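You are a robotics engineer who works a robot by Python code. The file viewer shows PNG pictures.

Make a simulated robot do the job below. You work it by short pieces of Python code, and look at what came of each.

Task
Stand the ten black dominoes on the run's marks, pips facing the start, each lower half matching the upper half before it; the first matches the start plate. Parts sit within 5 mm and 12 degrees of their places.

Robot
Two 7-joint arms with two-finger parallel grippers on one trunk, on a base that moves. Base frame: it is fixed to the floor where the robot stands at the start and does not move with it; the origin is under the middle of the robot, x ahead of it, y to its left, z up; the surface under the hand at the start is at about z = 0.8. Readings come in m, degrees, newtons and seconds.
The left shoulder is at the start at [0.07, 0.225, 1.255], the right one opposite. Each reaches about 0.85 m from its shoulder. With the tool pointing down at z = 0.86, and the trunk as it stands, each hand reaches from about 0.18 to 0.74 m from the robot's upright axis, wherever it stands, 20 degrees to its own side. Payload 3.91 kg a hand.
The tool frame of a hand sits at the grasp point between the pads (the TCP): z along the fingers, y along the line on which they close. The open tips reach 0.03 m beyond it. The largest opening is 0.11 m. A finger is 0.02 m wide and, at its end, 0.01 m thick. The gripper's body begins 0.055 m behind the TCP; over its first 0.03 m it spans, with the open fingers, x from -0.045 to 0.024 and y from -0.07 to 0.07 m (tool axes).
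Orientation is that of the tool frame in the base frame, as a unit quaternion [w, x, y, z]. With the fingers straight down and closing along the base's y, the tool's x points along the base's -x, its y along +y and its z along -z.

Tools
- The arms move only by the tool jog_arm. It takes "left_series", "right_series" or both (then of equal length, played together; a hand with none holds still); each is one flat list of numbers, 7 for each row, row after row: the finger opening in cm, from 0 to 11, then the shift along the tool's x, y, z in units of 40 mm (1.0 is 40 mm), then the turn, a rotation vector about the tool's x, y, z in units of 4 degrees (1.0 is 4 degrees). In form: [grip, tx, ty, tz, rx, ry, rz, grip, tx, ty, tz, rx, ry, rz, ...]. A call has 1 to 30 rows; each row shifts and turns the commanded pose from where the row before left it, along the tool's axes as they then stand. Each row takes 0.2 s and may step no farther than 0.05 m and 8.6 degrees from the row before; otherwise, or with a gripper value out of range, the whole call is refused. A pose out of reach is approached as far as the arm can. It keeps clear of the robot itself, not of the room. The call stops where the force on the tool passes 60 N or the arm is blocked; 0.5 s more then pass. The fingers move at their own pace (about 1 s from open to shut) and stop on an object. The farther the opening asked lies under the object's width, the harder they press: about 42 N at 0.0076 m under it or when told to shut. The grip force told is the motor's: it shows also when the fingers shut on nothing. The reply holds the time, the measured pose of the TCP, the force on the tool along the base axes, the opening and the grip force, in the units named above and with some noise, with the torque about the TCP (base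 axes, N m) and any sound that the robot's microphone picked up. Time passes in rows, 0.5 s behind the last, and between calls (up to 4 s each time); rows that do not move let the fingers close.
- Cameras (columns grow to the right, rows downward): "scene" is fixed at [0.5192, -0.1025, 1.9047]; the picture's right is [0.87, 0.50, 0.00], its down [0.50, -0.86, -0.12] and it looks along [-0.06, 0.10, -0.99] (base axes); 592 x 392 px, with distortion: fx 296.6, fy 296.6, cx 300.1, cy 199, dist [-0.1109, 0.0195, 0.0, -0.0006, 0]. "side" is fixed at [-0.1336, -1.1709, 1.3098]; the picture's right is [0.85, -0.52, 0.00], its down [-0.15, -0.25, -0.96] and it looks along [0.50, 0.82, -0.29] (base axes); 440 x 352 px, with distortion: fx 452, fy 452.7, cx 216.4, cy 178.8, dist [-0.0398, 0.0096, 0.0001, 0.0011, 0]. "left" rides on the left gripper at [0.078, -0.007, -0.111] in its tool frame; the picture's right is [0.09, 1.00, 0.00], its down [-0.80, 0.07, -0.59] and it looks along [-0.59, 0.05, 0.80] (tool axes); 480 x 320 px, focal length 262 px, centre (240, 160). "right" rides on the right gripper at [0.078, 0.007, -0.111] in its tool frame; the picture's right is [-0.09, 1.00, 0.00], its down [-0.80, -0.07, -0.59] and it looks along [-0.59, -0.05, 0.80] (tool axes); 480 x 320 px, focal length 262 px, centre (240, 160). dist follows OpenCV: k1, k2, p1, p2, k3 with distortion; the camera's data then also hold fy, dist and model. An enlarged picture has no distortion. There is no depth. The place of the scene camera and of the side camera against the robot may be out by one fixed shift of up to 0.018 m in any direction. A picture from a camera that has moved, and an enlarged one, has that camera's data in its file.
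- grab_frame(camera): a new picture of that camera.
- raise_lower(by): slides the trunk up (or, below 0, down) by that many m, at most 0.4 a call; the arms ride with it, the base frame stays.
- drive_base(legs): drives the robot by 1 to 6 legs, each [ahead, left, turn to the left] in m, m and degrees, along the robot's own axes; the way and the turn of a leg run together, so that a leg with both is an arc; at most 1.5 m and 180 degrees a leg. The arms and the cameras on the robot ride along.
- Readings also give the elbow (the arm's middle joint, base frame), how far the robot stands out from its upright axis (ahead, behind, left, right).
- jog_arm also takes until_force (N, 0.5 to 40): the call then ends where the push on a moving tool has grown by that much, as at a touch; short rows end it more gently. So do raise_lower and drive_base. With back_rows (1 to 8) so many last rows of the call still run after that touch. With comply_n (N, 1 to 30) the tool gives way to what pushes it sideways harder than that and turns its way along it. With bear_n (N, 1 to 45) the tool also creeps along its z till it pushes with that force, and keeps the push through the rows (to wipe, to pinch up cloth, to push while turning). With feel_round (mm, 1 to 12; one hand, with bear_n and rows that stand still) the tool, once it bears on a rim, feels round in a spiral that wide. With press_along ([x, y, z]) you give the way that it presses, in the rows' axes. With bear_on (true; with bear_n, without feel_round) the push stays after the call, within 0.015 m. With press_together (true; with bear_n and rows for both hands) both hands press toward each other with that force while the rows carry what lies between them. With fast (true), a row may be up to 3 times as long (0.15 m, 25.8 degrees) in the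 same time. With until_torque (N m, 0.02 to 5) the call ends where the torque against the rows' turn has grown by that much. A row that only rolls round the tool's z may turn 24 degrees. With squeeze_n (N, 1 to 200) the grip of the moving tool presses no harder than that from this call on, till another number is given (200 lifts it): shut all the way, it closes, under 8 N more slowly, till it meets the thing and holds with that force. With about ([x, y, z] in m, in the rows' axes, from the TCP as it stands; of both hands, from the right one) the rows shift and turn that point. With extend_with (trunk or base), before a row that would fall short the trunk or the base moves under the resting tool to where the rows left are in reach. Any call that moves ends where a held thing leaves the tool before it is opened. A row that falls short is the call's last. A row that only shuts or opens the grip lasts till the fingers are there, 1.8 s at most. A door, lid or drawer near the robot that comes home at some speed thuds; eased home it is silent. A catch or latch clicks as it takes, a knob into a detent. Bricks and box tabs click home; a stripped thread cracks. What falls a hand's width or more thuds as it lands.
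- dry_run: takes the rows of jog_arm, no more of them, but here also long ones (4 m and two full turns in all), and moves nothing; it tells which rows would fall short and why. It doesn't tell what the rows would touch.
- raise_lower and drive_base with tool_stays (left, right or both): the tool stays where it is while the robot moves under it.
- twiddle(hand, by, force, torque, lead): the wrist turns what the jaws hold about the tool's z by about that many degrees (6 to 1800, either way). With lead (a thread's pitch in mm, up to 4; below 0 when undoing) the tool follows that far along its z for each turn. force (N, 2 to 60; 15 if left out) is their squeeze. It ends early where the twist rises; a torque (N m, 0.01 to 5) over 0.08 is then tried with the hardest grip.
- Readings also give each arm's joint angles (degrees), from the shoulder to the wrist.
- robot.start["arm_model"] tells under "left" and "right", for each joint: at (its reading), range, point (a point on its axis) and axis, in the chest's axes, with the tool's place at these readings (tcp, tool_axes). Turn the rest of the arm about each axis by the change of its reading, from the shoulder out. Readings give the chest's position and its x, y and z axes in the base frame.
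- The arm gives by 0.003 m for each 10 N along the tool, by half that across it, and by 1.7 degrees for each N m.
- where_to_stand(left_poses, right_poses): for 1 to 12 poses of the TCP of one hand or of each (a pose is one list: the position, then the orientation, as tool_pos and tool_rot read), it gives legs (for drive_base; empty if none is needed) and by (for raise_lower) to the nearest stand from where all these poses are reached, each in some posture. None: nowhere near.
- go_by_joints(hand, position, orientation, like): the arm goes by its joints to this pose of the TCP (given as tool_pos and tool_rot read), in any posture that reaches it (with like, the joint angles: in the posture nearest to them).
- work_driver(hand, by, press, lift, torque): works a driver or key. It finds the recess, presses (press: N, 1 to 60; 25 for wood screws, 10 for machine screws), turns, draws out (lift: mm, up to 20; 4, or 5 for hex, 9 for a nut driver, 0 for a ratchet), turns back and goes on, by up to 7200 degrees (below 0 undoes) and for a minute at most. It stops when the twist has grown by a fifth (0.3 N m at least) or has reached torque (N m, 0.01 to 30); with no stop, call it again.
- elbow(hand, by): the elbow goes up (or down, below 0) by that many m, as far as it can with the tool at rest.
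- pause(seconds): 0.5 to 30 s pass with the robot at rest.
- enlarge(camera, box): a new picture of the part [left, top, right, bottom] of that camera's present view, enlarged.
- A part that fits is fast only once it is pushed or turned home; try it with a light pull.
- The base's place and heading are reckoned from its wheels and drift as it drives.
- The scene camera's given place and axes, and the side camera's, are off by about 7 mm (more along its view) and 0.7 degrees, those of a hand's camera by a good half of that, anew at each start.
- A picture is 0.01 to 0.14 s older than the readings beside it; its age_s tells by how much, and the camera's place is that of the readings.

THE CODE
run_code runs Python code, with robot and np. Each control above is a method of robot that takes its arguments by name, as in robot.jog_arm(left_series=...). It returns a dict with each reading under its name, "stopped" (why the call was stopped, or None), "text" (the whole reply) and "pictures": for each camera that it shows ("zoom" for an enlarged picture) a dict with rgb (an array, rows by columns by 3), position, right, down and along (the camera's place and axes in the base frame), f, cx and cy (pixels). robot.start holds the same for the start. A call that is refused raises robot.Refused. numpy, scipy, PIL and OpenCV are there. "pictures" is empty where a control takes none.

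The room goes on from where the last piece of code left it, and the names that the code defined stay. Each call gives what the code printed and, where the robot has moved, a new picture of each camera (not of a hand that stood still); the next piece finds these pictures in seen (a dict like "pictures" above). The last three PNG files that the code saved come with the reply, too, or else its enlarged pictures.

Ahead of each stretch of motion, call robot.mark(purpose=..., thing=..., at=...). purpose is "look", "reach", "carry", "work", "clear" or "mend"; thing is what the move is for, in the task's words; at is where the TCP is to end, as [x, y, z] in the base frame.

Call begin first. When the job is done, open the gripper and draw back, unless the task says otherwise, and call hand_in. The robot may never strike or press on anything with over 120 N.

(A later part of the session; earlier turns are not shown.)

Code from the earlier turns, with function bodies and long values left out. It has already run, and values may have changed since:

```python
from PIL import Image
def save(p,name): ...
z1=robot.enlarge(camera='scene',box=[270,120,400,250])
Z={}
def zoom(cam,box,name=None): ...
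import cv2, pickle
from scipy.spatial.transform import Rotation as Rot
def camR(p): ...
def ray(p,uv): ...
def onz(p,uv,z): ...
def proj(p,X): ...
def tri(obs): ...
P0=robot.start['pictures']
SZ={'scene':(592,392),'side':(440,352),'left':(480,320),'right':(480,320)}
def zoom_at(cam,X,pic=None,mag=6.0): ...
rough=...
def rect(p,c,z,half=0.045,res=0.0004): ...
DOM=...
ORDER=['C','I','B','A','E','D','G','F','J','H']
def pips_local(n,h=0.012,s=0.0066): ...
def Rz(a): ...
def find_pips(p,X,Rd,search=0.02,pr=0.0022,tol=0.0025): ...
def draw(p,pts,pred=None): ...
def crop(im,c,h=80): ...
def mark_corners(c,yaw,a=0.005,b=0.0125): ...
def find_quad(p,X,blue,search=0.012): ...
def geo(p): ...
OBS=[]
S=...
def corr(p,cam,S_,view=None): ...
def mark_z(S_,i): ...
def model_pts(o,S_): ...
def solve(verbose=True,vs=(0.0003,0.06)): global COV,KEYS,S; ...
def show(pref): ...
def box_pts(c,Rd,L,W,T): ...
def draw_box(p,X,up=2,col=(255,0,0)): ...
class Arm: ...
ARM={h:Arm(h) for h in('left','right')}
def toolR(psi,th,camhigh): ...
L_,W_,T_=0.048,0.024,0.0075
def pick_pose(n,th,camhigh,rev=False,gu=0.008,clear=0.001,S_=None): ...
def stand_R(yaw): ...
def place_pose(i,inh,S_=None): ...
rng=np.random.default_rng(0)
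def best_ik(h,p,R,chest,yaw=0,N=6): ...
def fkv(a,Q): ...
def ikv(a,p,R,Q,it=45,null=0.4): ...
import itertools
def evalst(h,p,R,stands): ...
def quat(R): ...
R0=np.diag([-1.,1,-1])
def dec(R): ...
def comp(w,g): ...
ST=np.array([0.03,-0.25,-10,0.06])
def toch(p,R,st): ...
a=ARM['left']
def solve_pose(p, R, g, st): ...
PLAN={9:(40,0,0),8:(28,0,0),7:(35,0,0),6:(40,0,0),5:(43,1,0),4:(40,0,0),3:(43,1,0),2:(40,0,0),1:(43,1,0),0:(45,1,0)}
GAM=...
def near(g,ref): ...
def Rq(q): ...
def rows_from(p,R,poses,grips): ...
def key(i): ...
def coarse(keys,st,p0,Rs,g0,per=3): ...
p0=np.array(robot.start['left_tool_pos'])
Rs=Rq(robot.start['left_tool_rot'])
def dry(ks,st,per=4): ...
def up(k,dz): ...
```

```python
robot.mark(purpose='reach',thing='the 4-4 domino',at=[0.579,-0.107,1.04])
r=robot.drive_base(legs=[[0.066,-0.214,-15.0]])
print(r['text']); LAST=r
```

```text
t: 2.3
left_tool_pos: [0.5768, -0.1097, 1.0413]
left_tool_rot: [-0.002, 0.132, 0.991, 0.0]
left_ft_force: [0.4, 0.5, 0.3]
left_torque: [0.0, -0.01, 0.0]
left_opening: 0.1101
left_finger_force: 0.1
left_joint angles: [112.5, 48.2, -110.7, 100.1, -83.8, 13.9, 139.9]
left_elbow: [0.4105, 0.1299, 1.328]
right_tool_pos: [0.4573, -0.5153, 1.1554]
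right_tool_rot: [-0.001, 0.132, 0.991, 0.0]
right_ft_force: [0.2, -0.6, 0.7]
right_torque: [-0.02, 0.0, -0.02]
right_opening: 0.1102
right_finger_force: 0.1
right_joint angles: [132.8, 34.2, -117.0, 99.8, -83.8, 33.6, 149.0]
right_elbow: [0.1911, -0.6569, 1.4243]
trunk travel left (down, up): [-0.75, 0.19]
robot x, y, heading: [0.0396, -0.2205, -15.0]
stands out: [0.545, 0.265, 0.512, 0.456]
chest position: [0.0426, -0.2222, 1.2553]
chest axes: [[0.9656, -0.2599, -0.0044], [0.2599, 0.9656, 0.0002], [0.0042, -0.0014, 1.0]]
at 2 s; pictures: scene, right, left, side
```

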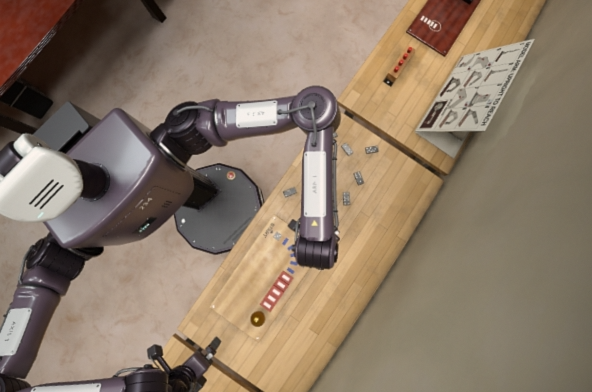

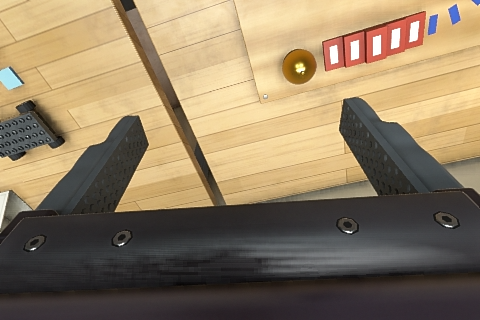

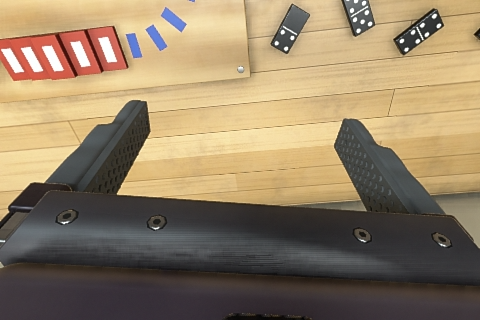

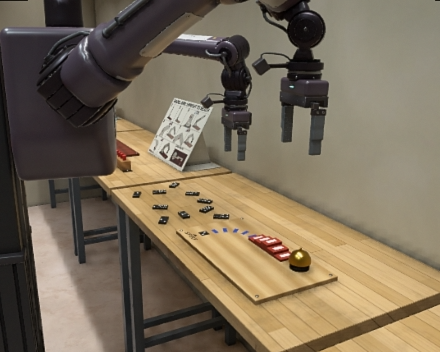

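```python
for k in range(3):
    g=robot.grab_frame(camera='left'); p=g['pictures']['left']; print(p['position'],p['right'],p['along'],[k for k in g if k!='pictures'])
S['odo']=np.zeros(3)
EXTRA=[(['odo'],lambda S_:S_['odo']/np.array([0.01,0.01,1.0]))]
_corr0=corr
def corr(p,cam,S_,view=None):
    q=_corr0(p,cam,S_,view)
    if view in('left0','right0'):
        o=S_['odo']; M=Rz(o[2]); q['position']=M@q['position']+[o[0],o[1],0]
        for k in('right','down','along'): q[k]=M@q[k]
    return q
import inspect
def solve(verbose=True,vs=(0.0003,0.06),only=None):
    global S,COV,KEYS
    for o in OBS:
        if o['cam'] in('left','right'): S.setdefault('v_'+o['view'],np.zeros(6))
    keys=list(S); ofs=np.cumsum([0]+[len(S[k]) for k in keys]); KEYS=dict(zip(keys,ofs))
    def un(x): return {k:x[ofs[i]:ofs[i+1]] for i,k in enumerate(keys)}
    blocks=[]
    for o in OBS:
        dep=['c_'+o['cam']]+(['v_'+o['view']] if 'v_'+o['view'] in S else [])+(['odo'] if o['view'] in('left0','right0') else [])
        dep+={'dom':['d_%s'%o['id'],'zd','hs'],'mark':['m_%s'%o['id'],'ab','zb','zs'],'pt':['p_%s'%o['id']]}[o['kind']]
        blocks.append((dep,lambda S_,o=o:((proj(corr(o['p'],o['cam'],S_,o['view']),model_pts(o,S_))-o['uv'])/o.get('sig',0.3)).ravel(),True))
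    for k in keys:
        if k.startswith('c_'):
            sg=np.array([.003]*3+[.35]*3) if k[2:] in('left','right') else np.array([.012,.012,.016,.6,.6,.6])
            blocks.append(([k],lambda S_,k=k,sg=sg:S_[k]/sg,False))
        if k.startswith('v_'): blocks.append(([k],lambda S_,k=k:S_[k]/np.array([vs[0]]*3+[vs[1]]*3),False))
    for dep,f in EXTRA: blocks.append((dep,f,False))
    x=np.concatenate([S[k] for k in keys]).astype(float)
    for it in range(12):
        Hh=np.zeros((len(x),len(x)));g=np.zeros(len(x)); S_=un(x)
        for dep,f,rob in blocks:
            r=np.atleast_1d(f(S_)); w=1/(1+(r/2.5)**2) if (rob and it>1) else np.ones(len(r))
            cols=[KEYS[k]+j for k in dep for j in range(len(S[k]))]; Jb=np.zeros((len(r),len(cols)))
            for a,cx in enumerate(cols):
                x[cx]+=1e-6; Jb[:,a]=(np.atleast_1d(f(S_))-r)/1e-6; x[cx]-=1e-6
            Hh[np.ix_(cols,cols)]+=Jb.T@(Jb*w[:,None]); g[cols]+=Jb.T@(w*r)
        dx=-np.linalg.solve(Hh+1e-6*np.eye(len(x)),g); x=x+dx
        if it>2 and abs(dx@g)<0.1: break
    S={k:v.copy() for k,v in un(x).items()}; COV=np.linalg.inv(Hh+1e-6*np.eye(len(x)))
    if verbose:
        rv={}
        for o,(dep,f,_) in zip(OBS,blocks): rv.setdefault(o['view'],[]).extend(f(S)*o.get('sig',0.3))
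        print('rms',{k:round(float(np.sqrt(np.mean(np.square(v)))),2) for k,v in rv.items()})
LYING=set(rough); FREE=set(range(10))
def observe(cam,view,doms=None,marks=None,search=0.008,add=True,name='m.png'):
    base=robot.grab_frame(camera=cam)['pictures'][cam]; bc=corr(base,cam,S); tiles=[]; new=[]
    items=[('dom',n) for n in (sorted(LYING) if doms is None else doms)]+[('mark',i) for i in (sorted(FREE) if marks is None else marks)]
    for kind,id_ in items:
        o=dict(cam=cam,view=view,kind=kind,id=id_,idx=slice(None)); X=model_pts(o,S); c=X.mean(0)
        dep=(c-bc['position'])@bc['along']
        if dep<0.05: continue
        uv=proj(bc,X); W,H=SZ[cam]
        if cam in('left','right') and uv[:,1].min()>205: continue
        span=np.ptp(uv,axis=0)+bc['f']/dep*0.024; mag=float(np.clip(min(W/span[0],H/span[1]),2,6))
        p=zoom_at(cam,c,bc,mag)
        if p is None: continue
        pc=corr(p,cam,S)
        if kind=='dom':
            d=find_pips(pc,X,Rz(S['d_'+id_][2]),search=search,tol=0.002)
            if len(d)<max(2,len(X)//2): continue
            o['idx']=list(d); o['uv']=np.array(list(d.values()))
        else:
            q=find_quad(pc,X,id_<5,search)
            if q is None: continue
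            o['idx']=[0,1,2,3]; o['uv']=q
        o['p']=geo(p); o['sig']=0.3 if kind=='dom' else 0.45
        e=o['uv']-proj(pc,model_pts(o,S)); sc=pc['f']/dep/1000
        shape=np.abs(e-e.mean(0)).max()/sc
        print('%s:%s n%d off %s shape %.2f'%(kind,id_,len(e),(e.mean(0)/sc).round(1),shape), '' if shape<0.6 else 'DROPPED')
        if shape<0.6: new.append(o)
        tiles.append(cv2.resize(draw(p,o['uv'],proj(pc,X)),(300,200),interpolation=cv2.INTER_AREA))
    if add: OBS.extend(new)
    if tiles and name:
        while len(tiles)%5: tiles.append(np.zeros_like(tiles[0]))
        Image.fromarray(np.vstack([np.hstack(tiles[i:i+5]) for i in range(0,len(tiles),5)])).save(name)
    return new
observe('left','left1',search=0.012); observe('right','right1',search=0.012,name='m2.png'); observe('scene','scene0',doms=['B'],marks=[0,1],name=None)
solve(); show('z'); show('c_l'); show('c_r'); show('odo'); show('hs'); show('v_')
```

```text
[ 0.4984 -0.0963  1.1526] [0.1742 0.9847 0.0007] [ 0.5843 -0.1028 -0.805 ] ['stopped', 'text', 'taken']
[ 0.4984 -0.0963  1.1526] [0.1742 0.9847 0.0007] [ 0.5843 -0.1028 -0.805 ] ['stopped', 'text', 'taken']
[ 0.4984 -0.0963  1.1526] [0.1742 0.9847 0.0007] [ 0.5843 -0.1028 -0.805 ] ['stopped', 'text', 'taken']
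dom:H n8 off [-1.6  2.8] shape 0.29 
dom:I n7 off [-1.   2.5] shape 0.17 
dom:J n4 off [-0.4  2. ] shape 0.09 
mark:2 n4 off [0.4 1.5] shape 0.13 
mark:3 n4 off [0.3 1.2] shape 0.17 
mark:4 n4 off [0.4 1.1] shape 0.14 
mark:5 n4 off [0.6 1. ] shape 0.13 
mark:6 n4 off [0.6 0.8] shape 0.12 
mark:7 n4 off [0.6 0.6] shape 0.14 
mark:8 n4 off [0.6 0.5] shape 0.14 
mark:9 n4 off [0.7 0.3] shape 0.15 
mark:3 n4 off [-3.   2.6] shape 0.14 
mark:4 n4 off [-2.9  2.5] shape 0.13 
mark:5 n4 off [-3.1  2.5] shape 0.08 
mark:6 n4 off [-2.8  2.3] shape 0.05 
mark:7 n4 off [-2.5  2.2] shape 0.09 
mark:8 n4 off [-2.4  2.1] shape 0.03 
mark:9 n4 off [-2.6  2.1] shape 0.03 
dom:B n6 off [-0.3 -0. ] shape 0.15 
mark:0 n4 off [0.  0.1] shape 0.06 
rms {'scene0': 0.13, 'side0': 0.16, 'left0': 0.05, 'right0': 0.12, 'left1': 0.13, 'right1': 0.14}
zd [0.8147] +- [0.0037]
zb [0.8183] +- [0.0037]
zs [0.8254 0.8324 0.8394 0.8324 0.8254] +- [0.0036 0.0036 0.0035 0.0036 0.0036]
c_left [-0.001  -0.0004 -0.0006  0.0709  0.0586 -0.1847] +- [0.0026 0.0022 0.0022 0.0613 0.1209 0.1585]
c_right [ 0.0011  0.0006  0.0025  0.2075 -0.1349  0.0779] +- [0.0025 0.0022 0.0021 0.069  0.1225 0.159 ]
odo [ 0.0021  0.0005 -0.169 ] +- [0.0013 0.0026 0.0563]
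hs [0.0123 0.0068] +- [0.0001 0.0001]
v_left0 [ 0.0003 -0.0002  0.0002  0.0014  0.0018  0.0339] +- [0.0003 0.0003 0.0003 0.0513 0.047  0.0483]
v_right0 [-0.0003  0.0002 -0.0001 -0.0356 -0.0353 -0.0307] +- [0.0003 0.0003 0.0003 0.0512 0.0483 0.0488]
v_left1 [-0.0003  0.0002 -0.0003  0.0007 -0.     -0.0393] +- [0.0003 0.0003 0.0003 0.0516 0.0469 0.0482]
v_right1 [ 0.0003 -0.0002  0.0001  0.0417  0.0313  0.033 ] +- [0.0003 0.0003 0.0003 0.0516 0.0484 0.0488]
at 2 s; pictures: m.png, m2.png
```

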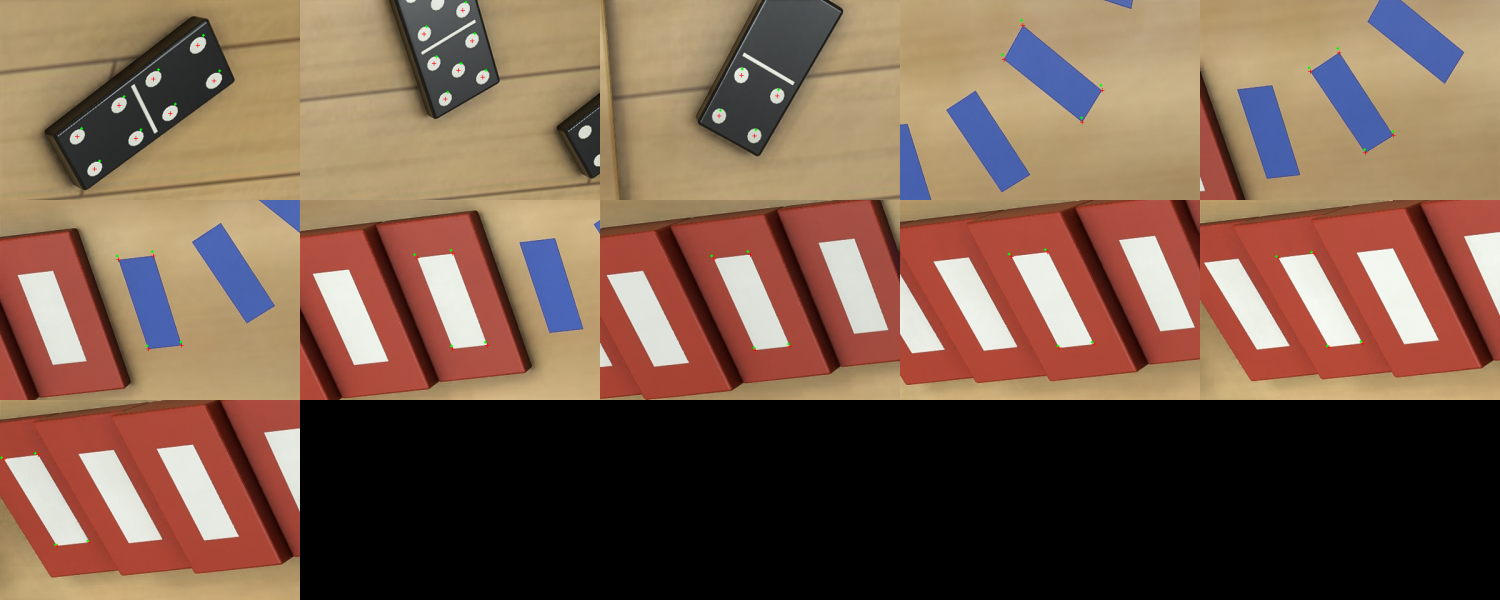

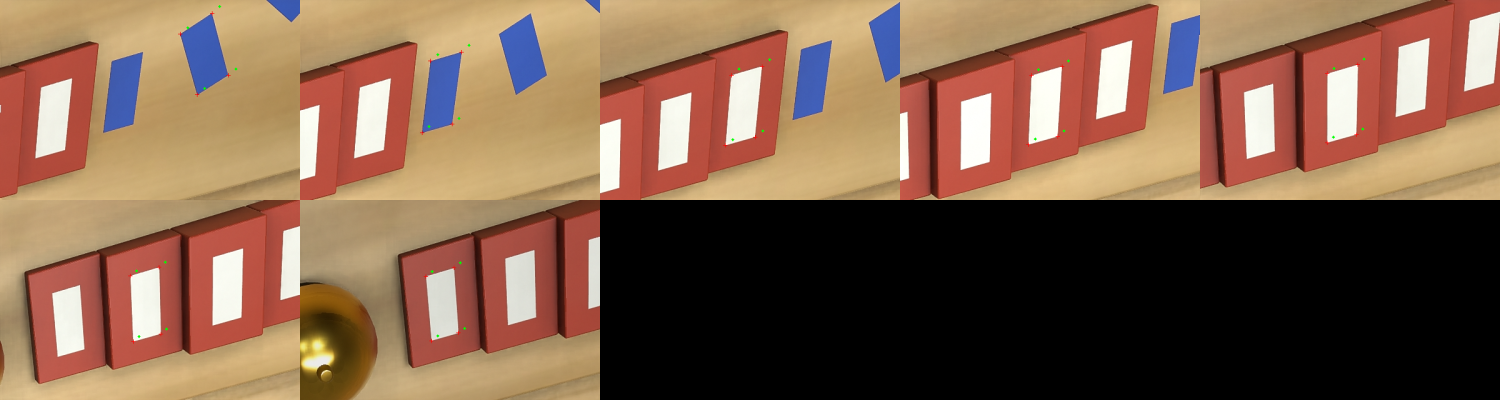

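```python
print(seen['left']['position'],LAST['left_tool_pos'],LAST['pictures'].keys())
solve(vs=(0.0005,0.1),verbose=False); show('z')
# nominal camera mount, for finer tool readings
def tool_of(r): return np.array(r['left_tool_pos'],float),Rq(r['left_tool_rot'])
for r_,p in((robot.start,P0['left']),(LAST,seen['left'])):
    pt,Rt=tool_of(r_); print(Rt.T@(p['position']-pt),Rot.from_matrix(Rt.T@camR(p)).as_rotvec(degrees=True))
STAND={}   # mark -> standing
def boxsd(X,c,R,h):
    q=np.abs((X-c)@R)-h; return np.linalg.norm(np.maximum(q,0),axis=1)+np.minimum(q.max(1),0)
def grid(xs,ys,zs): return np.array(list(itertools.product(xs,ys,zs)))
def hand_pts(o):
    ls=np.linspace; o=o/200
    f=np.vstack([grid(ls(-.01,.01,5),[s*o,s*(o+.005),s*(o+.01)],ls(0,.03,7)) for s in(1,-1)]+[grid(ls(-.011,.011,4),[s*o,s*(o+.009),s*(o+.018)],ls(-.055,0,10)) for s in(1,-1)])
    b=np.vstack([grid(ls(-.045,.024,8),ls(-.075,.075,16),ls(-.085,-.055,4)),grid(ls(-.05,.04,8),ls(-.075,.075,14),ls(-.12,-.085,4))])
    an=ls(0,2*np.pi,20,endpoint=False); w=np.array([(.05*np.cos(t),.05*np.sin(t),z) for t in an for z in ls(-.25,-.12,10)])
    sp=rng.normal(size=(120,3)); c=np.array([.087,-.008,-.123])+.024*sp/np.linalg.norm(sp,axis=1)[:,None]
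    return {'finger':f,'body':np.vstack([b,w]),'cam':c}
BELL=np.array([0.535,-0.452])
def obstacles(skip=()):
    zt=S['zd'][0]-T_; ob={'table':(np.array([0.6,0,zt-0.05]),Rz(-3.6),np.array([0.27,1.5,0.05])),
        'board':(np.array([0.484,-0.305,zt]),Rz(-3.7),np.array([0.112,0.213,S['zb'][0]-zt])),
        'bell':(np.array([*BELL,0.84]),np.eye(3),np.array([.03,.03,.035])),'wall':(np.array([1.38,0,1]),Rz(-3.6),np.array([.5,2,2])),
        'sign':(np.array([0.79,0.65,0.9]),Rz(-3.6),np.array([.1,.18,.2]))}
    for i in range(5,10):
        x,y,a=S['m_%d'%i]; ob['step%d'%i]=(np.array([x,y,zt]),Rz(a),np.array([.015,.025,mark_z(S,i)-zt]))
    for n in LYING:
        x,y,a=S['d_'+n]; ob['ly'+n]=(np.array([x,y,zt+T_/2]),Rz(a),np.array([L_,W_,T_])/2)
    for i in STAND:
        x,y,a=S['m_%d'%i]; ob['st%d'%i]=(np.array([x,y,mark_z(S,i)+L_/2]),stand_R(a),np.array([L_,W_,T_])/2)
    return {k:v for k,v in ob.items() if k not in skip}
def clearance(start,poses,grips,inh=None,thr=0.02):
    ob=obstacles(); best={}; pp=[start]+list(poses)
    for k in range(len(poses)):
        hp=hand_pts(grips[k])
        if inh is not None: hp['held']=inh[0]+grid(np.linspace(-L_/2,L_/2,9),np.linspace(-W_/2,W_/2,5),[-T_/2,T_/2])@inh[1].T
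        (pa,Ra),(pb,Rb)=pp[k],pp[k+1]; rv=Rot.from_matrix(Ra.T@Rb).as_rotvec()
        for s in(0.33,0.67,1):
            p=pa+(pb-pa)*s; R=Ra@Rot.from_rotvec(rv*s).as_matrix()
            for pn,pts in hp.items():
                X=p+pts@R.T
                for on,(c,Ro,h) in ob.items():
                    d=boxsd(X,c,Ro,h).min()
                    if d<thr and d<best.get((pn,on),(9,))[0]: best[(pn,on)]=(d,k)
    return '; '.join('%s-%s %.1f@%d'%(a,b,d*1000,k) for (a,b),(d,k) in sorted(best.items(),key=lambda t:t[1][0]))
TIP=np.array([0,0,0.03])
def sstep(t): t=np.clip(t,0,1); return t*t*(3-2*t)
def flow(a,b,d0,d1,t0=0.08,t1=0.9,vmax=0.04,amax=8.2,ref=TIP,mid=None,tail=None,wmid=None):
    """a,b: (p,R,gamma). Bezier way of the finger tips, the hand turning on the way; tail: straight end piece"""
    A=a[0]+a[1]@ref; B=b[0]+b[1]@ref; B1=B-(tail if tail is not None else 0)
    wa,wb=dec(a[1])[0],dec(b[1])[0]; ga=near(dec(a[1])[1],a[2]); gb=near(dec(b[1])[1],b[2])
    C=[A,A+d0]+([] if mid is None else [np.array(m) for m in mid])+[B1+d1,B1]; n=len(C)-1
    from math import comb
    t=np.linspace(0,1,400); X=sum(comb(n,k)*(t**k*(1-t)**(n-k))[:,None]*C[k] for k in range(n+1)); s=sstep((t-t0)/(t1-t0))
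    if tail is not None:
        X=np.vstack([X,B1+np.linspace(0,1,60)[1:,None]*tail]); s=np.r_[s,np.ones(59)]
    wm=np.zeros(3) if wmid is None else np.array(wmid)
    Rs_=np.array([comp(wa+(wb-wa)*u+wm*4*u*(1-u),ga+(gb-ga)*u) for u in s]); Pp=X-Rs_@ref
    da=np.degrees(Rot.from_matrix(Rs_[:-1].transpose(0,2,1)@Rs_[1:]).magnitude()); dp=np.linalg.norm(np.diff(Pp,axis=0),axis=1)
    dx=np.linalg.norm(np.diff(X,axis=0),axis=1); cs=np.r_[0,np.cumsum(dx)][1:]; dist=np.minimum(cs+0.004,cs[-1]-cs+0.001)
    v=np.minimum(vmax,0.004+0.75*dist)     # slow near both ends
    m=np.r_[0,np.cumsum(np.maximum(np.maximum(dp/vmax,dx/v),da/amax))]; N=int(np.ceil(m[-1]))
    out=[]
    for u in np.linspace(0,m[-1],N+1)[1:]:
        j=min(np.searchsorted(m,u),len(m)-1); f=(u-m[j-1])/(m[j]-m[j-1]) if m[j]>m[j-1] else 1
        f=min(f,1); ss=s[j-1]+(s[j]-s[j-1])*f; R=comp(wa+(wb-wa)*ss+wm*4*ss*(1-ss),ga+(gb-ga)*ss); out.append((X[j-1]+(X[j]-X[j-1])*f-R@ref,R))
    return out
GNOW=-15.0
def now(): p,R=tool_of(LAST); return p,R,near(dec(R)[1],GNOW)
k=key(9)[0]; tgt=up(k,0.035)
ps=flow(now(),tgt,np.array([0,0.05,-0.01]),np.array([0,0,0.06]),t0=0,t1=0.9); gs=list(np.linspace(11,4.4,len(ps)//2))+[4.4]*(len(ps)-len(ps)//2)
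print(len(ps),clearance(now()[:2],ps,gs,thr=0.05)); rows=rows_from(*now()[:2],ps,gs)
print(np.array(rows).reshape(-1,7).round(2)); print(robot.dry_run(left_series=rows)['text'])
```

```text
[ 0.4984 -0.0963  1.1526] [0.5768, -0.1097, 1.0413] dict_keys([])
zd [0.8148] +- [0.0037]
zb [0.8184] +- [0.0037]
zs [0.8255 0.8325 0.8395 0.8325 0.8255] +- [0.0036 0.0036 0.0036 0.0036 0.0036]
[ 0.0787     -0.00762658 -0.11328497] [-29.44167831 -26.83125177  81.87871929]
[ 0.07961484 -0.00764739 -0.1109811 ] [-29.61956632 -27.00335854  81.74060344]
12 finger-lyH 30.2@11; finger-table 36.0@11
[[11.    0.06  0.23  0.06  0.07 -0.08  0.11]
 [ 9.68  0.12  0.46  0.16  0.35 -0.43  0.57]
 [ 8.36  0.23  0.72  0.29  0.73 -1.03  1.29]
 [ 7.04  0.29  0.65  0.26  0.67 -1.14  1.35]
 [ 5.72  0.35  0.6   0.23  0.56 -1.2   1.35]
 [ 4.4   0.42  0.56  0.21  0.44 -1.25  1.35]
 [ 4.4   0.5   0.53  0.2   0.32 -1.28  1.35]
 [ 4.4   0.61  0.51  0.21  0.2  -1.31  1.35]
 [ 4.4   0.74  0.46  0.27  0.07 -1.16  1.19]
 [ 4.4   0.52  0.22  0.25  0.   -0.33  0.33]
 [ 4.4   0.24  0.06  0.18  0.    0.    0.  ]
 [ 4.4   0.11  0.01  0.11  0.    0.    0.  ]]
every row is in reach
at 2 s; pictures: scene, side
```

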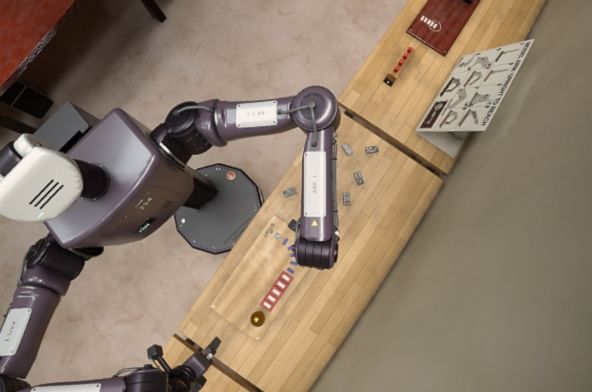

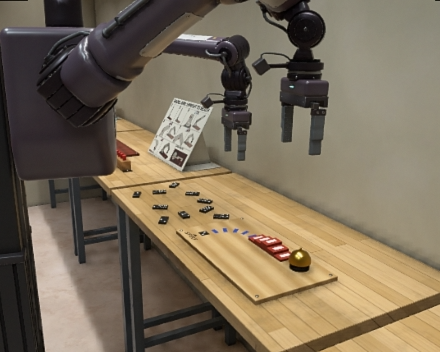

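```python
LOG=[]
def jog(rows,**kw):
    global LAST
    r=robot.jog_arm(left_series=rows,**kw); LAST=r; LOG.append(r)
    print('t',r['t'],'stopped',r['stopped'],'pos',r['left_tool_pos'],'F',r['left_ft_force'],'open',r['left_opening'],r['left_finger_force'],'q',r['left_joint angles'],'chest',r['chest position'])
    extra=[l for l in r['text'].split('\n') if not l.startswith(('t:','left_','right_','trunk','robot x','stands','chest'))]
    if extra: print(extra)
    return r
def err(t):
    p,R=tool_of(LAST); print('miss mm',((p-t[0])*1000).round(1),'deg',Rot.from_matrix(R@t[1].T).as_rotvec(degrees=True).round(2))
robot.mark(purpose='reach',thing='the 4-4 domino',at=[float(v) for v in tgt[0]])
r=jog(rows); GNOW=tgt[2]; err(tgt); print(r['pictures'].keys())
if 'left' in r['pictures']:
    p=r['pictures']['left']; pt,Rt=tool_of(r); print(Rt.T@(p['position']-pt),Rot.from_matrix(Rt.T@camR(p)).as_rotvec(degrees=True))
p=robot.grab_frame(camera='left')['pictures']['left']; print(Rt.T@(p['position']-pt),Rot.from_matrix(Rt.T@camR(p)).as_rotvec(degrees=True))
```

```text
t 5.8 stopped None pos [0.5841, 0.1194, 0.8734] F [0.5, 1.2, -1.4] open 0.0447 0.0 q [98.7, 93.7, -132.6, 92.0, -24.6, 24.6, 53.4] chest [0.042, -0.2215, 1.2585]
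["left joints allow a turn about the tool's z of: [220.0, -120.0]"]
miss mm [-0.2  1.6  0.7] deg [-0.15 -0.24  0.09]
dict_keys([])
[0.15851173 0.3034164  0.13516945] [-38.21999823 -83.18303513 102.34796513]
at 6 s; pictures: scene, left, side
```

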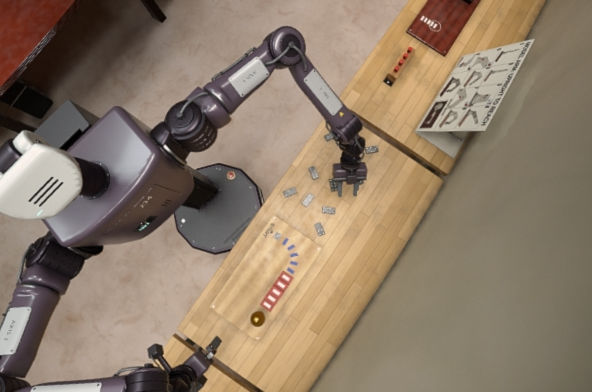

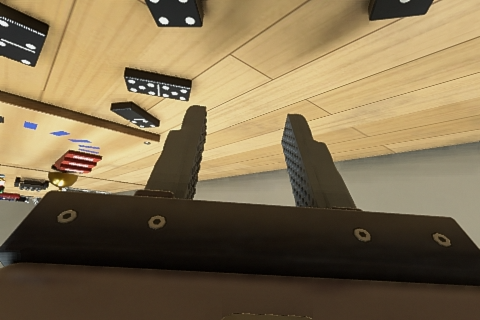

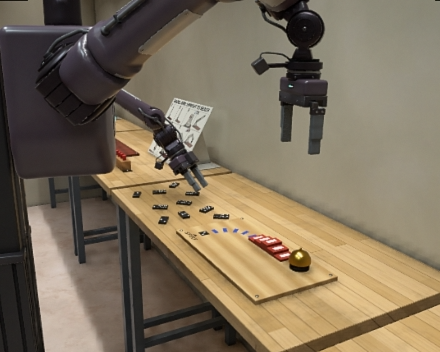

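```python
p=seen['left']; pt,Rt=tool_of(LAST); print(Rt.T@(p['position']-pt),Rot.from_matrix(Rt.T@camR(p)).as_rotvec(degrees=True)); print(geo(p)); print(Rt, tgt)
pc=corr(p,'left',S); im=cv2.resize(p['rgb'],None,fx=2,fy=2)
for n in LYING:
    X=model_pts(dict(kind='dom',id=n,idx=slice(None)),S)
    if (X.mean(0)-pc['position'])@pc['along']>0.02:
        uv=proj(pc,X)*2; print(n,uv.mean(0)/2)
        for q in uv: cv2.circle(im,(int(q[0]),int(q[1])),2,(255,0,0),-1)
        cv2.putText(im,n,(int(uv[0,0]),int(uv[0,1])),0,0.7,(0,255,0),2)
Image.fromarray(im).save('m.png')
Image.fromarray(zoom('scene',[310,160,390,220])['rgb']).save('m2.png')
Image.fromarray(zoom('side',[160,160,240,224])['rgb']).save('m3.png')
```

```text
[ 0.07987643 -0.00886284 -0.11116427] [-29.54949811 -26.80897357  81.82663995]
{'position': array([0.5027, 0.2247, 0.9066]), 'right': array([ 0.7884,  0.6129, -0.0535]), 'down': array([ 0.1835, -0.1511,  0.9714]), 'along': array([ 0.5872, -0.7756, -0.2316]), 'f': 261.5, 'cx': 240.0, 'cy': 160.0, 'age_s': 0.018}
[[-0.42402818  0.83043376  0.36135837]
 [ 0.63451768  0.55711334 -0.53573505]
 [-0.64621004  0.00212152 -0.76315666]] (array([0.58434555, 0.11783646, 0.87268822]), array([[-0.42582604,  0.83126494,  0.35731047],
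       [ 0.63678589,  0.55587642, -0.53432681],
       [-0.64278761,  0.        , -0.76604444]]), np.float64(-56.22889850616798))
H [245.39191422  78.61311367]
J [139.05534105 129.80414471]
D [-176.75595727 -175.7395594 ]
E [412.41401533 -34.00274139]
F [-206.65535847    2.9543763 ]
G [ 8.20788628 54.94411816]
I [152.20523667  98.55160363]
at 6 s; pictures: m.png, m2.png, m3.png
```

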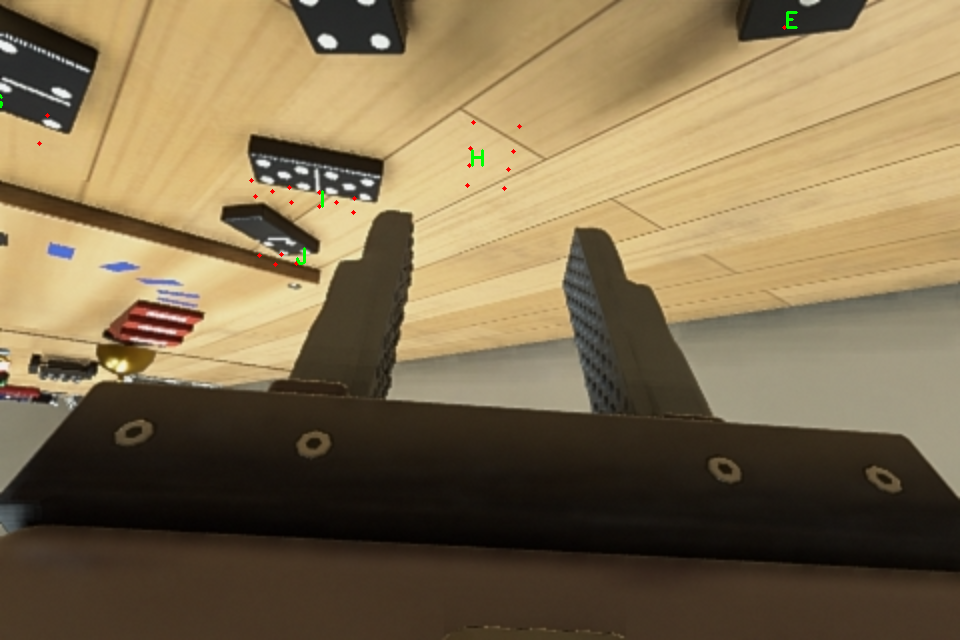

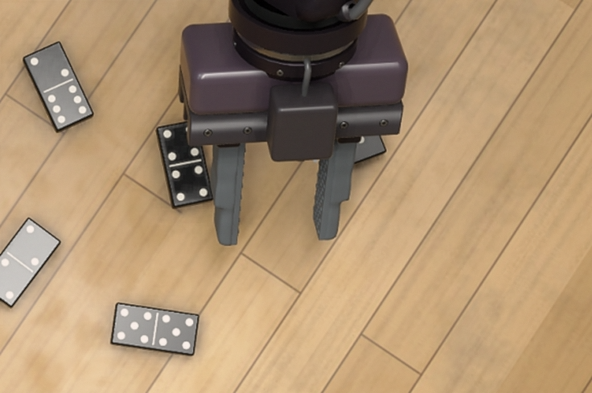

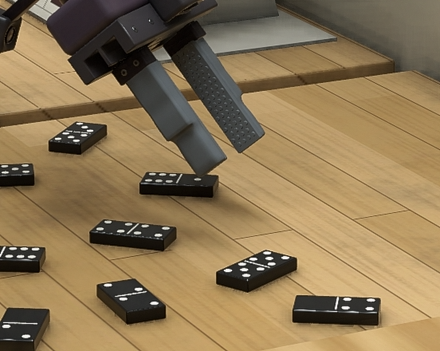

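```python
sc=corr(robot.grab_frame(camera='scene')['pictures']['scene'],'scene',S)
z=robot.enlarge(camera='scene',box=[270,120,400,250])['pictures']['zoom']; zc=corr(z,'scene',S); im=z['rgb'].copy()
for n in LYING:
    uv=proj(zc,model_pts(dict(kind='dom',id=n,idx=slice(None)),S))
    for q in uv: cv2.circle(im,(int(round(q[0])),int(round(q[1]))),1,(255,0,0),-1)
Image.fromarray(cv2.resize(np.hstack([z1['pictures']['zoom']['rgb'],im]),None,fx=1.5,fy=1.5)).save('m.png')
print(LAST['text'])
_=observe('scene','scene0',marks=[],add=False,name=None); _=observe('side','side0',marks=[],add=False,name=None)
```

```text
t: 5.8
left_tool_pos: [0.5841, 0.1194, 0.8734]
left_tool_rot: [0.304, 0.442, 0.828, -0.161]
left_ft_force: [0.5, 1.2, -1.4]
left_torque: [0.02, -0.01, 0.0]
left_opening: 0.0447
left_finger_force: 0.0
left_joint angles: [98.7, 93.7, -132.6, 92.0, -24.6, 24.6, 53.4]
left_elbow: [0.2405, 0.2701, 1.2421]
right_tool_pos: [0.4564, -0.514, 1.1558]
right_tool_rot: [-0.001, 0.131, 0.991, 0.0]
right_ft_force: [0.1, 0.3, -0.5]
right_torque: [0.01, -0.03, -0.01]
right_opening: 0.1102
right_finger_force: 0.1
right_joint angles: [132.5, 34.2, -117.2, 99.7, -83.5, 33.3, 149.0]
right_elbow: [0.1945, -0.6566, 1.4226]
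left joints allow a turn about the tool's z of: [220.0, -120.0]
trunk travel left (down, up): [-0.75, 0.19]
robot x, y, heading: [0.0396, -0.2203, -14.9]
stands out: [0.533, 0.265, 0.601, 0.454]
chest position: [0.042, -0.2215, 1.2585]
chest axes: [[0.9657, -0.2596, -0.0033], [0.2596, 0.9657, -0.0015], [0.0036, 0.0006, 1.0]]
dom:C n8 off [0.1 0.1] shape 0.05 
dom:D n8 off [ 0. -0.] shape 0.12 
dom:F n2 off [0.3 0.1] shape 0.04 
dom:G n3 off [-0.1  0.2] shape 0.31 
dom:I n10 off [ 0.  -0.1] shape 0.10 
dom:J n4 off [0.1 0. ] shape 0.04 
dom:A n2 off [0.2 0.1] shape 0.03 
dom:B n5 off [ 0.1 -0. ] shape 0.11 
dom:D n7 off [0.1 0.1] shape 0.08 
dom:E n3 off [-0.1 -0. ] shape 0.03 
dom:F n2 off [0.1 0.1] shape 0.03 
dom:G n4 off [ 0.2 -0. ] shape 0.09 
dom:I n9 off [ 0.  -0.1] shape 0.09 
dom:J n4 off [-0.  0.] shape 0.07
at 6 s; pictures: m.png
```

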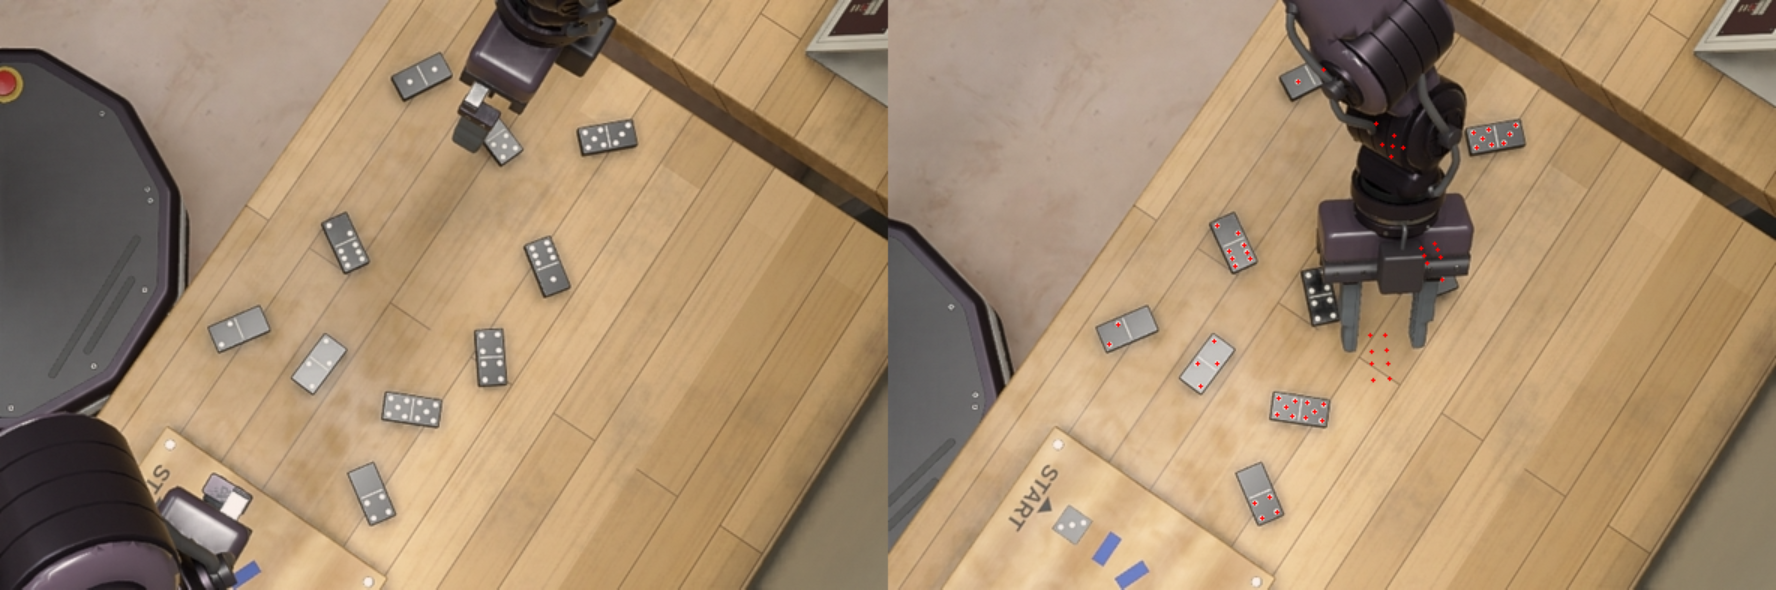

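```python
# keep the old sightings of H under another name
DOM['H0']=DOM['H']; S['d_H0']=S['d_H'].copy()
for o in OBS:
    if o['kind']=='dom' and o['id']=='H': o['id']='H0'
c=onz(zc,((1320-888)/1.5,296/1.5),S['zd'][0])[0]; print(c); S['d_H']=np.array([c[0],c[1],131.])
observe('scene','scene0',doms=['H'],marks=list(range(10)),name=None); observe('side','side0',doms=['H'],marks=[],name=None)
new=observe('left','left2',doms=['I','J','G','H'],marks=[0,1,2],search=0.025,add=False)
a_=zoom('left',[100,55,220,135])
Image.fromarray(a_['rgb']).save('m2.png')
```

```text
[0.52634407 0.12117748 0.81477901]
dom:H n7 off [ 0.4 -0.9] shape 0.29 
mark:0 n4 off [0.  0.1] shape 0.06 
mark:1 n4 off [-0.   0.1] shape 0.12 
mark:2 n4 off [-0.  0.] shape 0.09 
mark:3 n4 off [-0.1 -0. ] shape 0.09 
mark:4 n4 off [0.1 0. ] shape 0.08 
mark:5 n4 off [0.  0.2] shape 0.09 
mark:6 n4 off [-0.1  0. ] shape 0.06 
mark:7 n4 off [0. 0.] shape 0.10 
mark:8 n4 off [-0.1  0.1] shape 0.10 
mark:9 n4 off [-0.1 -0. ] shape 0.08 
dom:H n8 off [-0.6 -0.3] shape 0.18 
dom:I n10 off [ 4.7 -6.5] shape 0.45 
dom:J n4 off [ 4.7 -6.4] shape 0.19 
dom:G n2 off [ 3.9 -6.5] shape 0.35 
mark:0 n4 off [ 4.4 -6.8] shape 0.33 
mark:1 n4 off [ 4.5 -6.7] shape 0.24 
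mark:2 n4 off [ 4.5 -6.7] shape 0.23
at 6 s; pictures: m.png, m2.png
```

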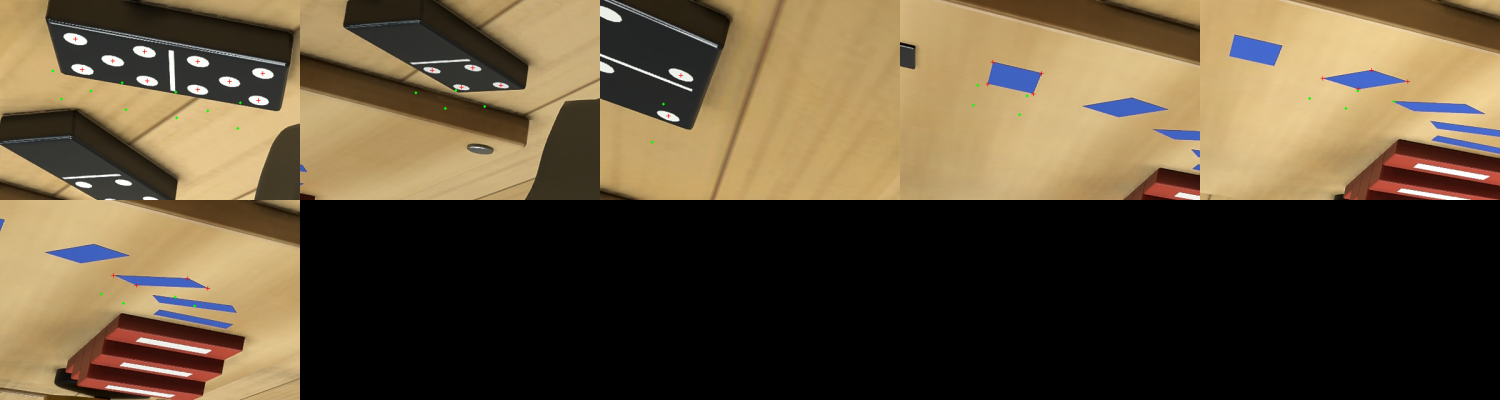

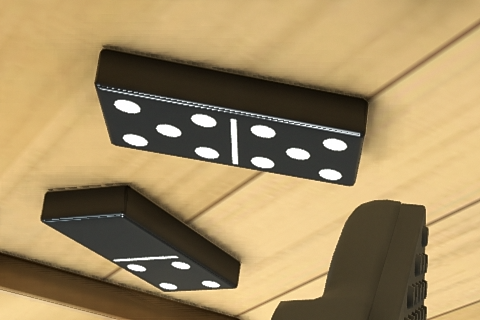

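```python
OBS.extend(new); solve(vs=(0.0005,0.1)); show('z'); show('c_'); show('odo'); show('hs'); show('ab'); show('v_'); show('d_'); show('m_')
```

```text
rms {'scene0': 0.13, 'side0': 0.15, 'left0': 0.05, 'right0': 0.12, 'left1': 0.13, 'right1': 0.14, 'left2': 0.27}
zd [0.8109] +- [0.0016]
zb [0.8145] +- [0.0016]
zs [0.8217 0.8287 0.8358 0.8287 0.8217] +- [0.0016 0.0015 0.0015 0.0015 0.0016]
c_scene [-0.0061 -0.0052 -0.0279 -0.1569  0.0912 -0.677 ] +- [0.0025 0.0018 0.0039 0.0659 0.0954 0.1131]
c_side [-0.0094 -0.0092 -0.0121  0.2965  0.5925 -0.316 ] +- [0.003  0.0019 0.0051 0.0151 0.1083 0.0361]
c_left [-0.0009  0.0027  0.0023  0.0828  0.0525 -0.255 ] +- [0.0015 0.0015 0.0016 0.0642 0.098  0.0893]
c_right [-0.0018  0.0045  0.0051  0.2193 -0.1041  0.0503] +- [0.0023 0.0017 0.0019 0.09   0.101  0.113 ]
odo [ 0.0011  0.0025 -0.1679] +- [0.0011 0.0016 0.0837]
hs [0.0124 0.0069] +- [0. 0.]
ab [0.0058 0.0139] +- [0. 0.]
v_left0 [ 0.0004 -0.0004  0.0004 -0.0096  0.0166  0.0721] +- [0.0004 0.0004 0.0004 0.0661 0.0694 0.0748]
v_right0 [-0.0003  0.0003 -0.0001 -0.0297 -0.0371 -0.0289] +- [0.0004 0.0005 0.0004 0.0801 0.0777 0.0784]
v_left1 [-0.0004  0.0002 -0.0001  0.0171  0.0325  0.0036] +- [0.0004 0.0004 0.0004 0.0733 0.0615 0.0666]
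v_right1 [ 0.0003 -0.0002  0.0002  0.0477  0.0286  0.033 ] +- [0.0004 0.0005 0.0004 0.0814 0.0781 0.0778]
v_left2 [-0.      0.0003 -0.0002 -0.0008 -0.0448 -0.0965] +- [0.0004 0.0004 0.0005 0.0637 0.0678 0.0722]
d_A [   0.4251    0.2888 -122.3174] +- [0.0017 0.002  0.3866]
d_B [  0.5076   0.2749 156.4836] +- [0.0015 0.0019 0.1488]
d_C [   0.5926    0.324  -139.4256] +- [0.0014 0.002  0.1393]
d_D [  0.4421   0.1254 145.0667] +- [0.0015 0.0016 0.2277]
d_E [  0.6034   0.1967 141.1166] +- [0.0013 0.0017 0.1408]
d_F [ 0.4014  0.0136 53.7487] +- [0.0016 0.0015 0.4662]
d_G [ 0.476   0.0228 83.5509] +- [0.0014 0.0015 0.1238]
d_H [  0.5306   0.1236 131.8082] +- [0.0013 0.0016 0.2564]
d_I [   0.5643    0.0293 -157.9417] +- [0.0013 0.0015 0.1205]
d_J [  0.5708  -0.0501 -36.4381] +- [0.0012 0.0014 0.1441]
d_H0 [  0.6003   0.1028 123.8101] +- [0.0012 0.0015 0.1297]
m_0 [ 0.4829 -0.1556 -3.7999] +- [0.0014 0.0014 0.1396]
m_1 [  0.5122  -0.1634 -25.8098] +- [0.0014 0.0014 0.1462]
m_2 [  0.5362  -0.1817 -48.7961] +- [0.0014 0.0014 0.143 ]
m_3 [  0.5512  -0.2081 -71.8079] +- [0.0013 0.0014 0.1408]
m_4 [  0.555   -0.2381 -93.809 ] +- [0.0014 0.0015 0.1448]
m_5 [  0.5529  -0.2683 -93.7816] +- [0.0014 0.0015 0.1438]
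m_6 [  0.5509  -0.2985 -93.8123] +- [0.0014 0.0015 0.1429]
m_7 [  0.5489  -0.3288 -93.7626] +- [0.0014 0.0016 0.1404]
m_8 [  0.5469  -0.359  -93.8304] +- [0.0015 0.0016 0.1411]
m_9 [  0.5448  -0.3893 -93.7911] +- [0.0015 0.0017 0.1454]
at 6 s; pictures: none, as the robot has not moved
```

```python
# nominal mount
RM=Rot.from_rotvec([-29.54,-26.88,81.82],degrees=True).as_matrix(); print(RM.T)
TM=np.array([0.078,-0.007,-0.111])
def intool(p,S_=None):
    q=dict(p); q['position']=TM.copy(); q['right'],q['down'],q['along']=RM.T
    return corr(q,'left',S_ or S)
def overlay_fingers(p,o,up=2,gam=0.5):
    q=intool(p); im=cv2.resize((255*(p['rgb']/255.)**gam).astype(np.uint8),None,fx=up,fy=up,interpolation=cv2.INTER_CUBIC)
    for s in(1,-1):
        for X in ([(.01,s*o/2,-.02),(.01,s*o/2,.03),(-.01,s*o/2,.03),(-.01,s*o/2,-.02)],[(.01,s*o/2,.03),(.01,s*(o/2+.01),.03),(.01,s*(o/2+.01),.0)]):
            uv=(proj(q,np.array(X))+.5)*up-.5; cv2.polylines(im,[np.round(uv*16).astype(np.int32)],False,(255,0,0),1,cv2.LINE_AA,4)
    return im
fa=zoom('left',[145,95,265,175]); fb=zoom('left',[245,100,365,180]); Z['fa']=fa; Z['fb']=fb
Image.fromarray(np.hstack([overlay_fingers(fa,0.0444),overlay_fingers(fb,0.0444)])).save('m.png')
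Image.fromarray(overlay_fingers(Z['lF'],0.110)).save('m2.png')
print(robot.grab_frame(camera='left')['text'])
```

```text
[[ 0.08890721  0.99603844 -0.00171312]
 [-0.80096356  0.07047207 -0.59455114]
 [-0.59207506  0.05423203  0.80405597]]
taken
at 6 s; pictures: m.png, m2.png
```

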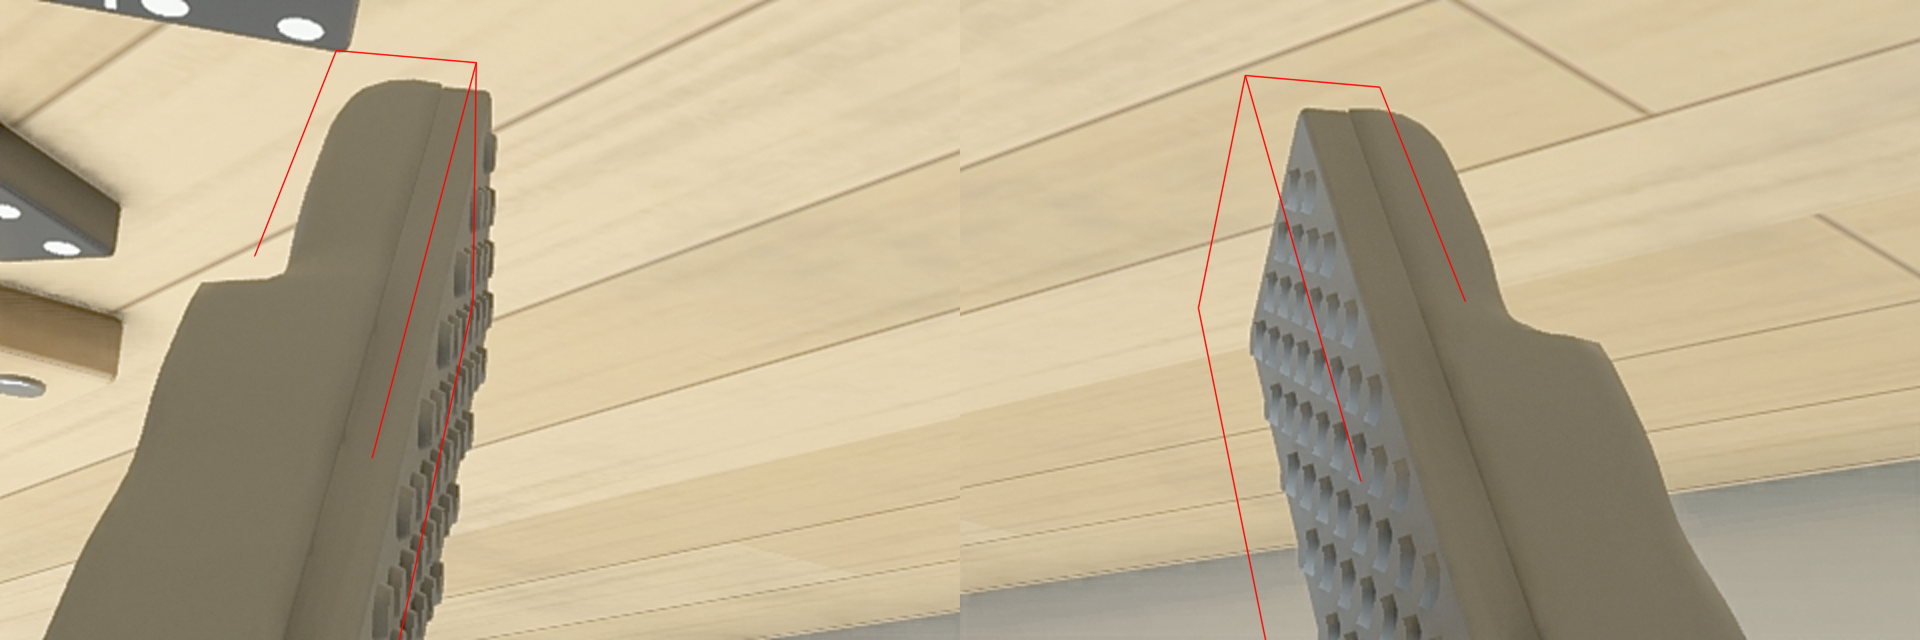

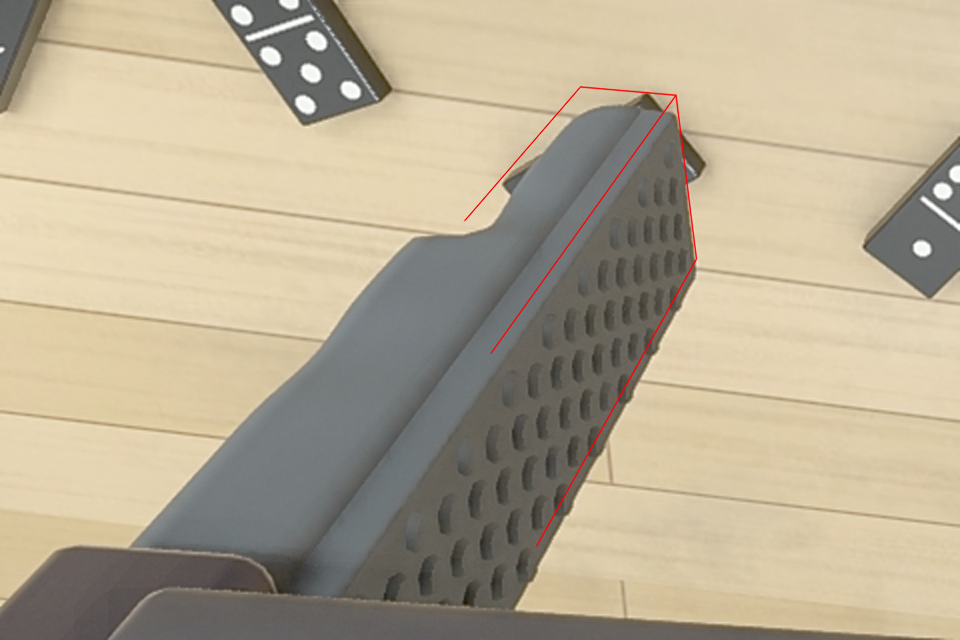

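```python
pr_=robot.grab_frame(camera='right')['pictures']['right']; print(pr_['position'],[o['p']['position'] for o in OBS if o['view']=='right1'][0])
t1=zoom('left',[165,90,245,143]); t2=zoom('left',[255,100,335,153]); t3=zoom('left',[255,120,335,173])
def gridim(p,box,up=8,gam=0.5):
    l,t,r_,b=box; im=cv2.resize((255*(p['rgb'][t:b,l:r_]/255.)**gam).astype(np.uint8),None,fx=up,fy=up,interpolation=cv2.INTER_CUBIC)
    for u in range((l+9)//10*10,r_,10): cv2.line(im,(int((u-l+.5)*up),0),(int((u-l+.5)*up),8),(255,0,0)); cv2.putText(im,str(u),(int((u-l+.5)*up)-12,20),0,0.4,(255,0,0))
    for v in range((t+9)//10*10,b,10): cv2.line(im,(0,int((v-t+.5)*up)),(8,int((v-t+.5)*up)),(255,0,0)); cv2.putText(im,str(v),(10,int((v-t+.5)*up)+4),0,0.4,(255,0,0))
    return im
row=np.hstack([gridim(fa,(205,25,265,85)),gridim(fb,(155,35,215,95)),gridim(fb,(125,140,185,200))])
row2=np.hstack([gridim(Z['lF'],(300,35,360,95)),gridim(Z['lF'],(315,105,375,165)),gridim(P0['left'],(320,105,380,165))])
Image.fromarray(np.vstack([row,row2])).save('m.png')
```

```text
[ 0.3825 -0.4852  1.2662] [ 0.3819 -0.4892  1.2658]
at 6 s; pictures: m.png
```

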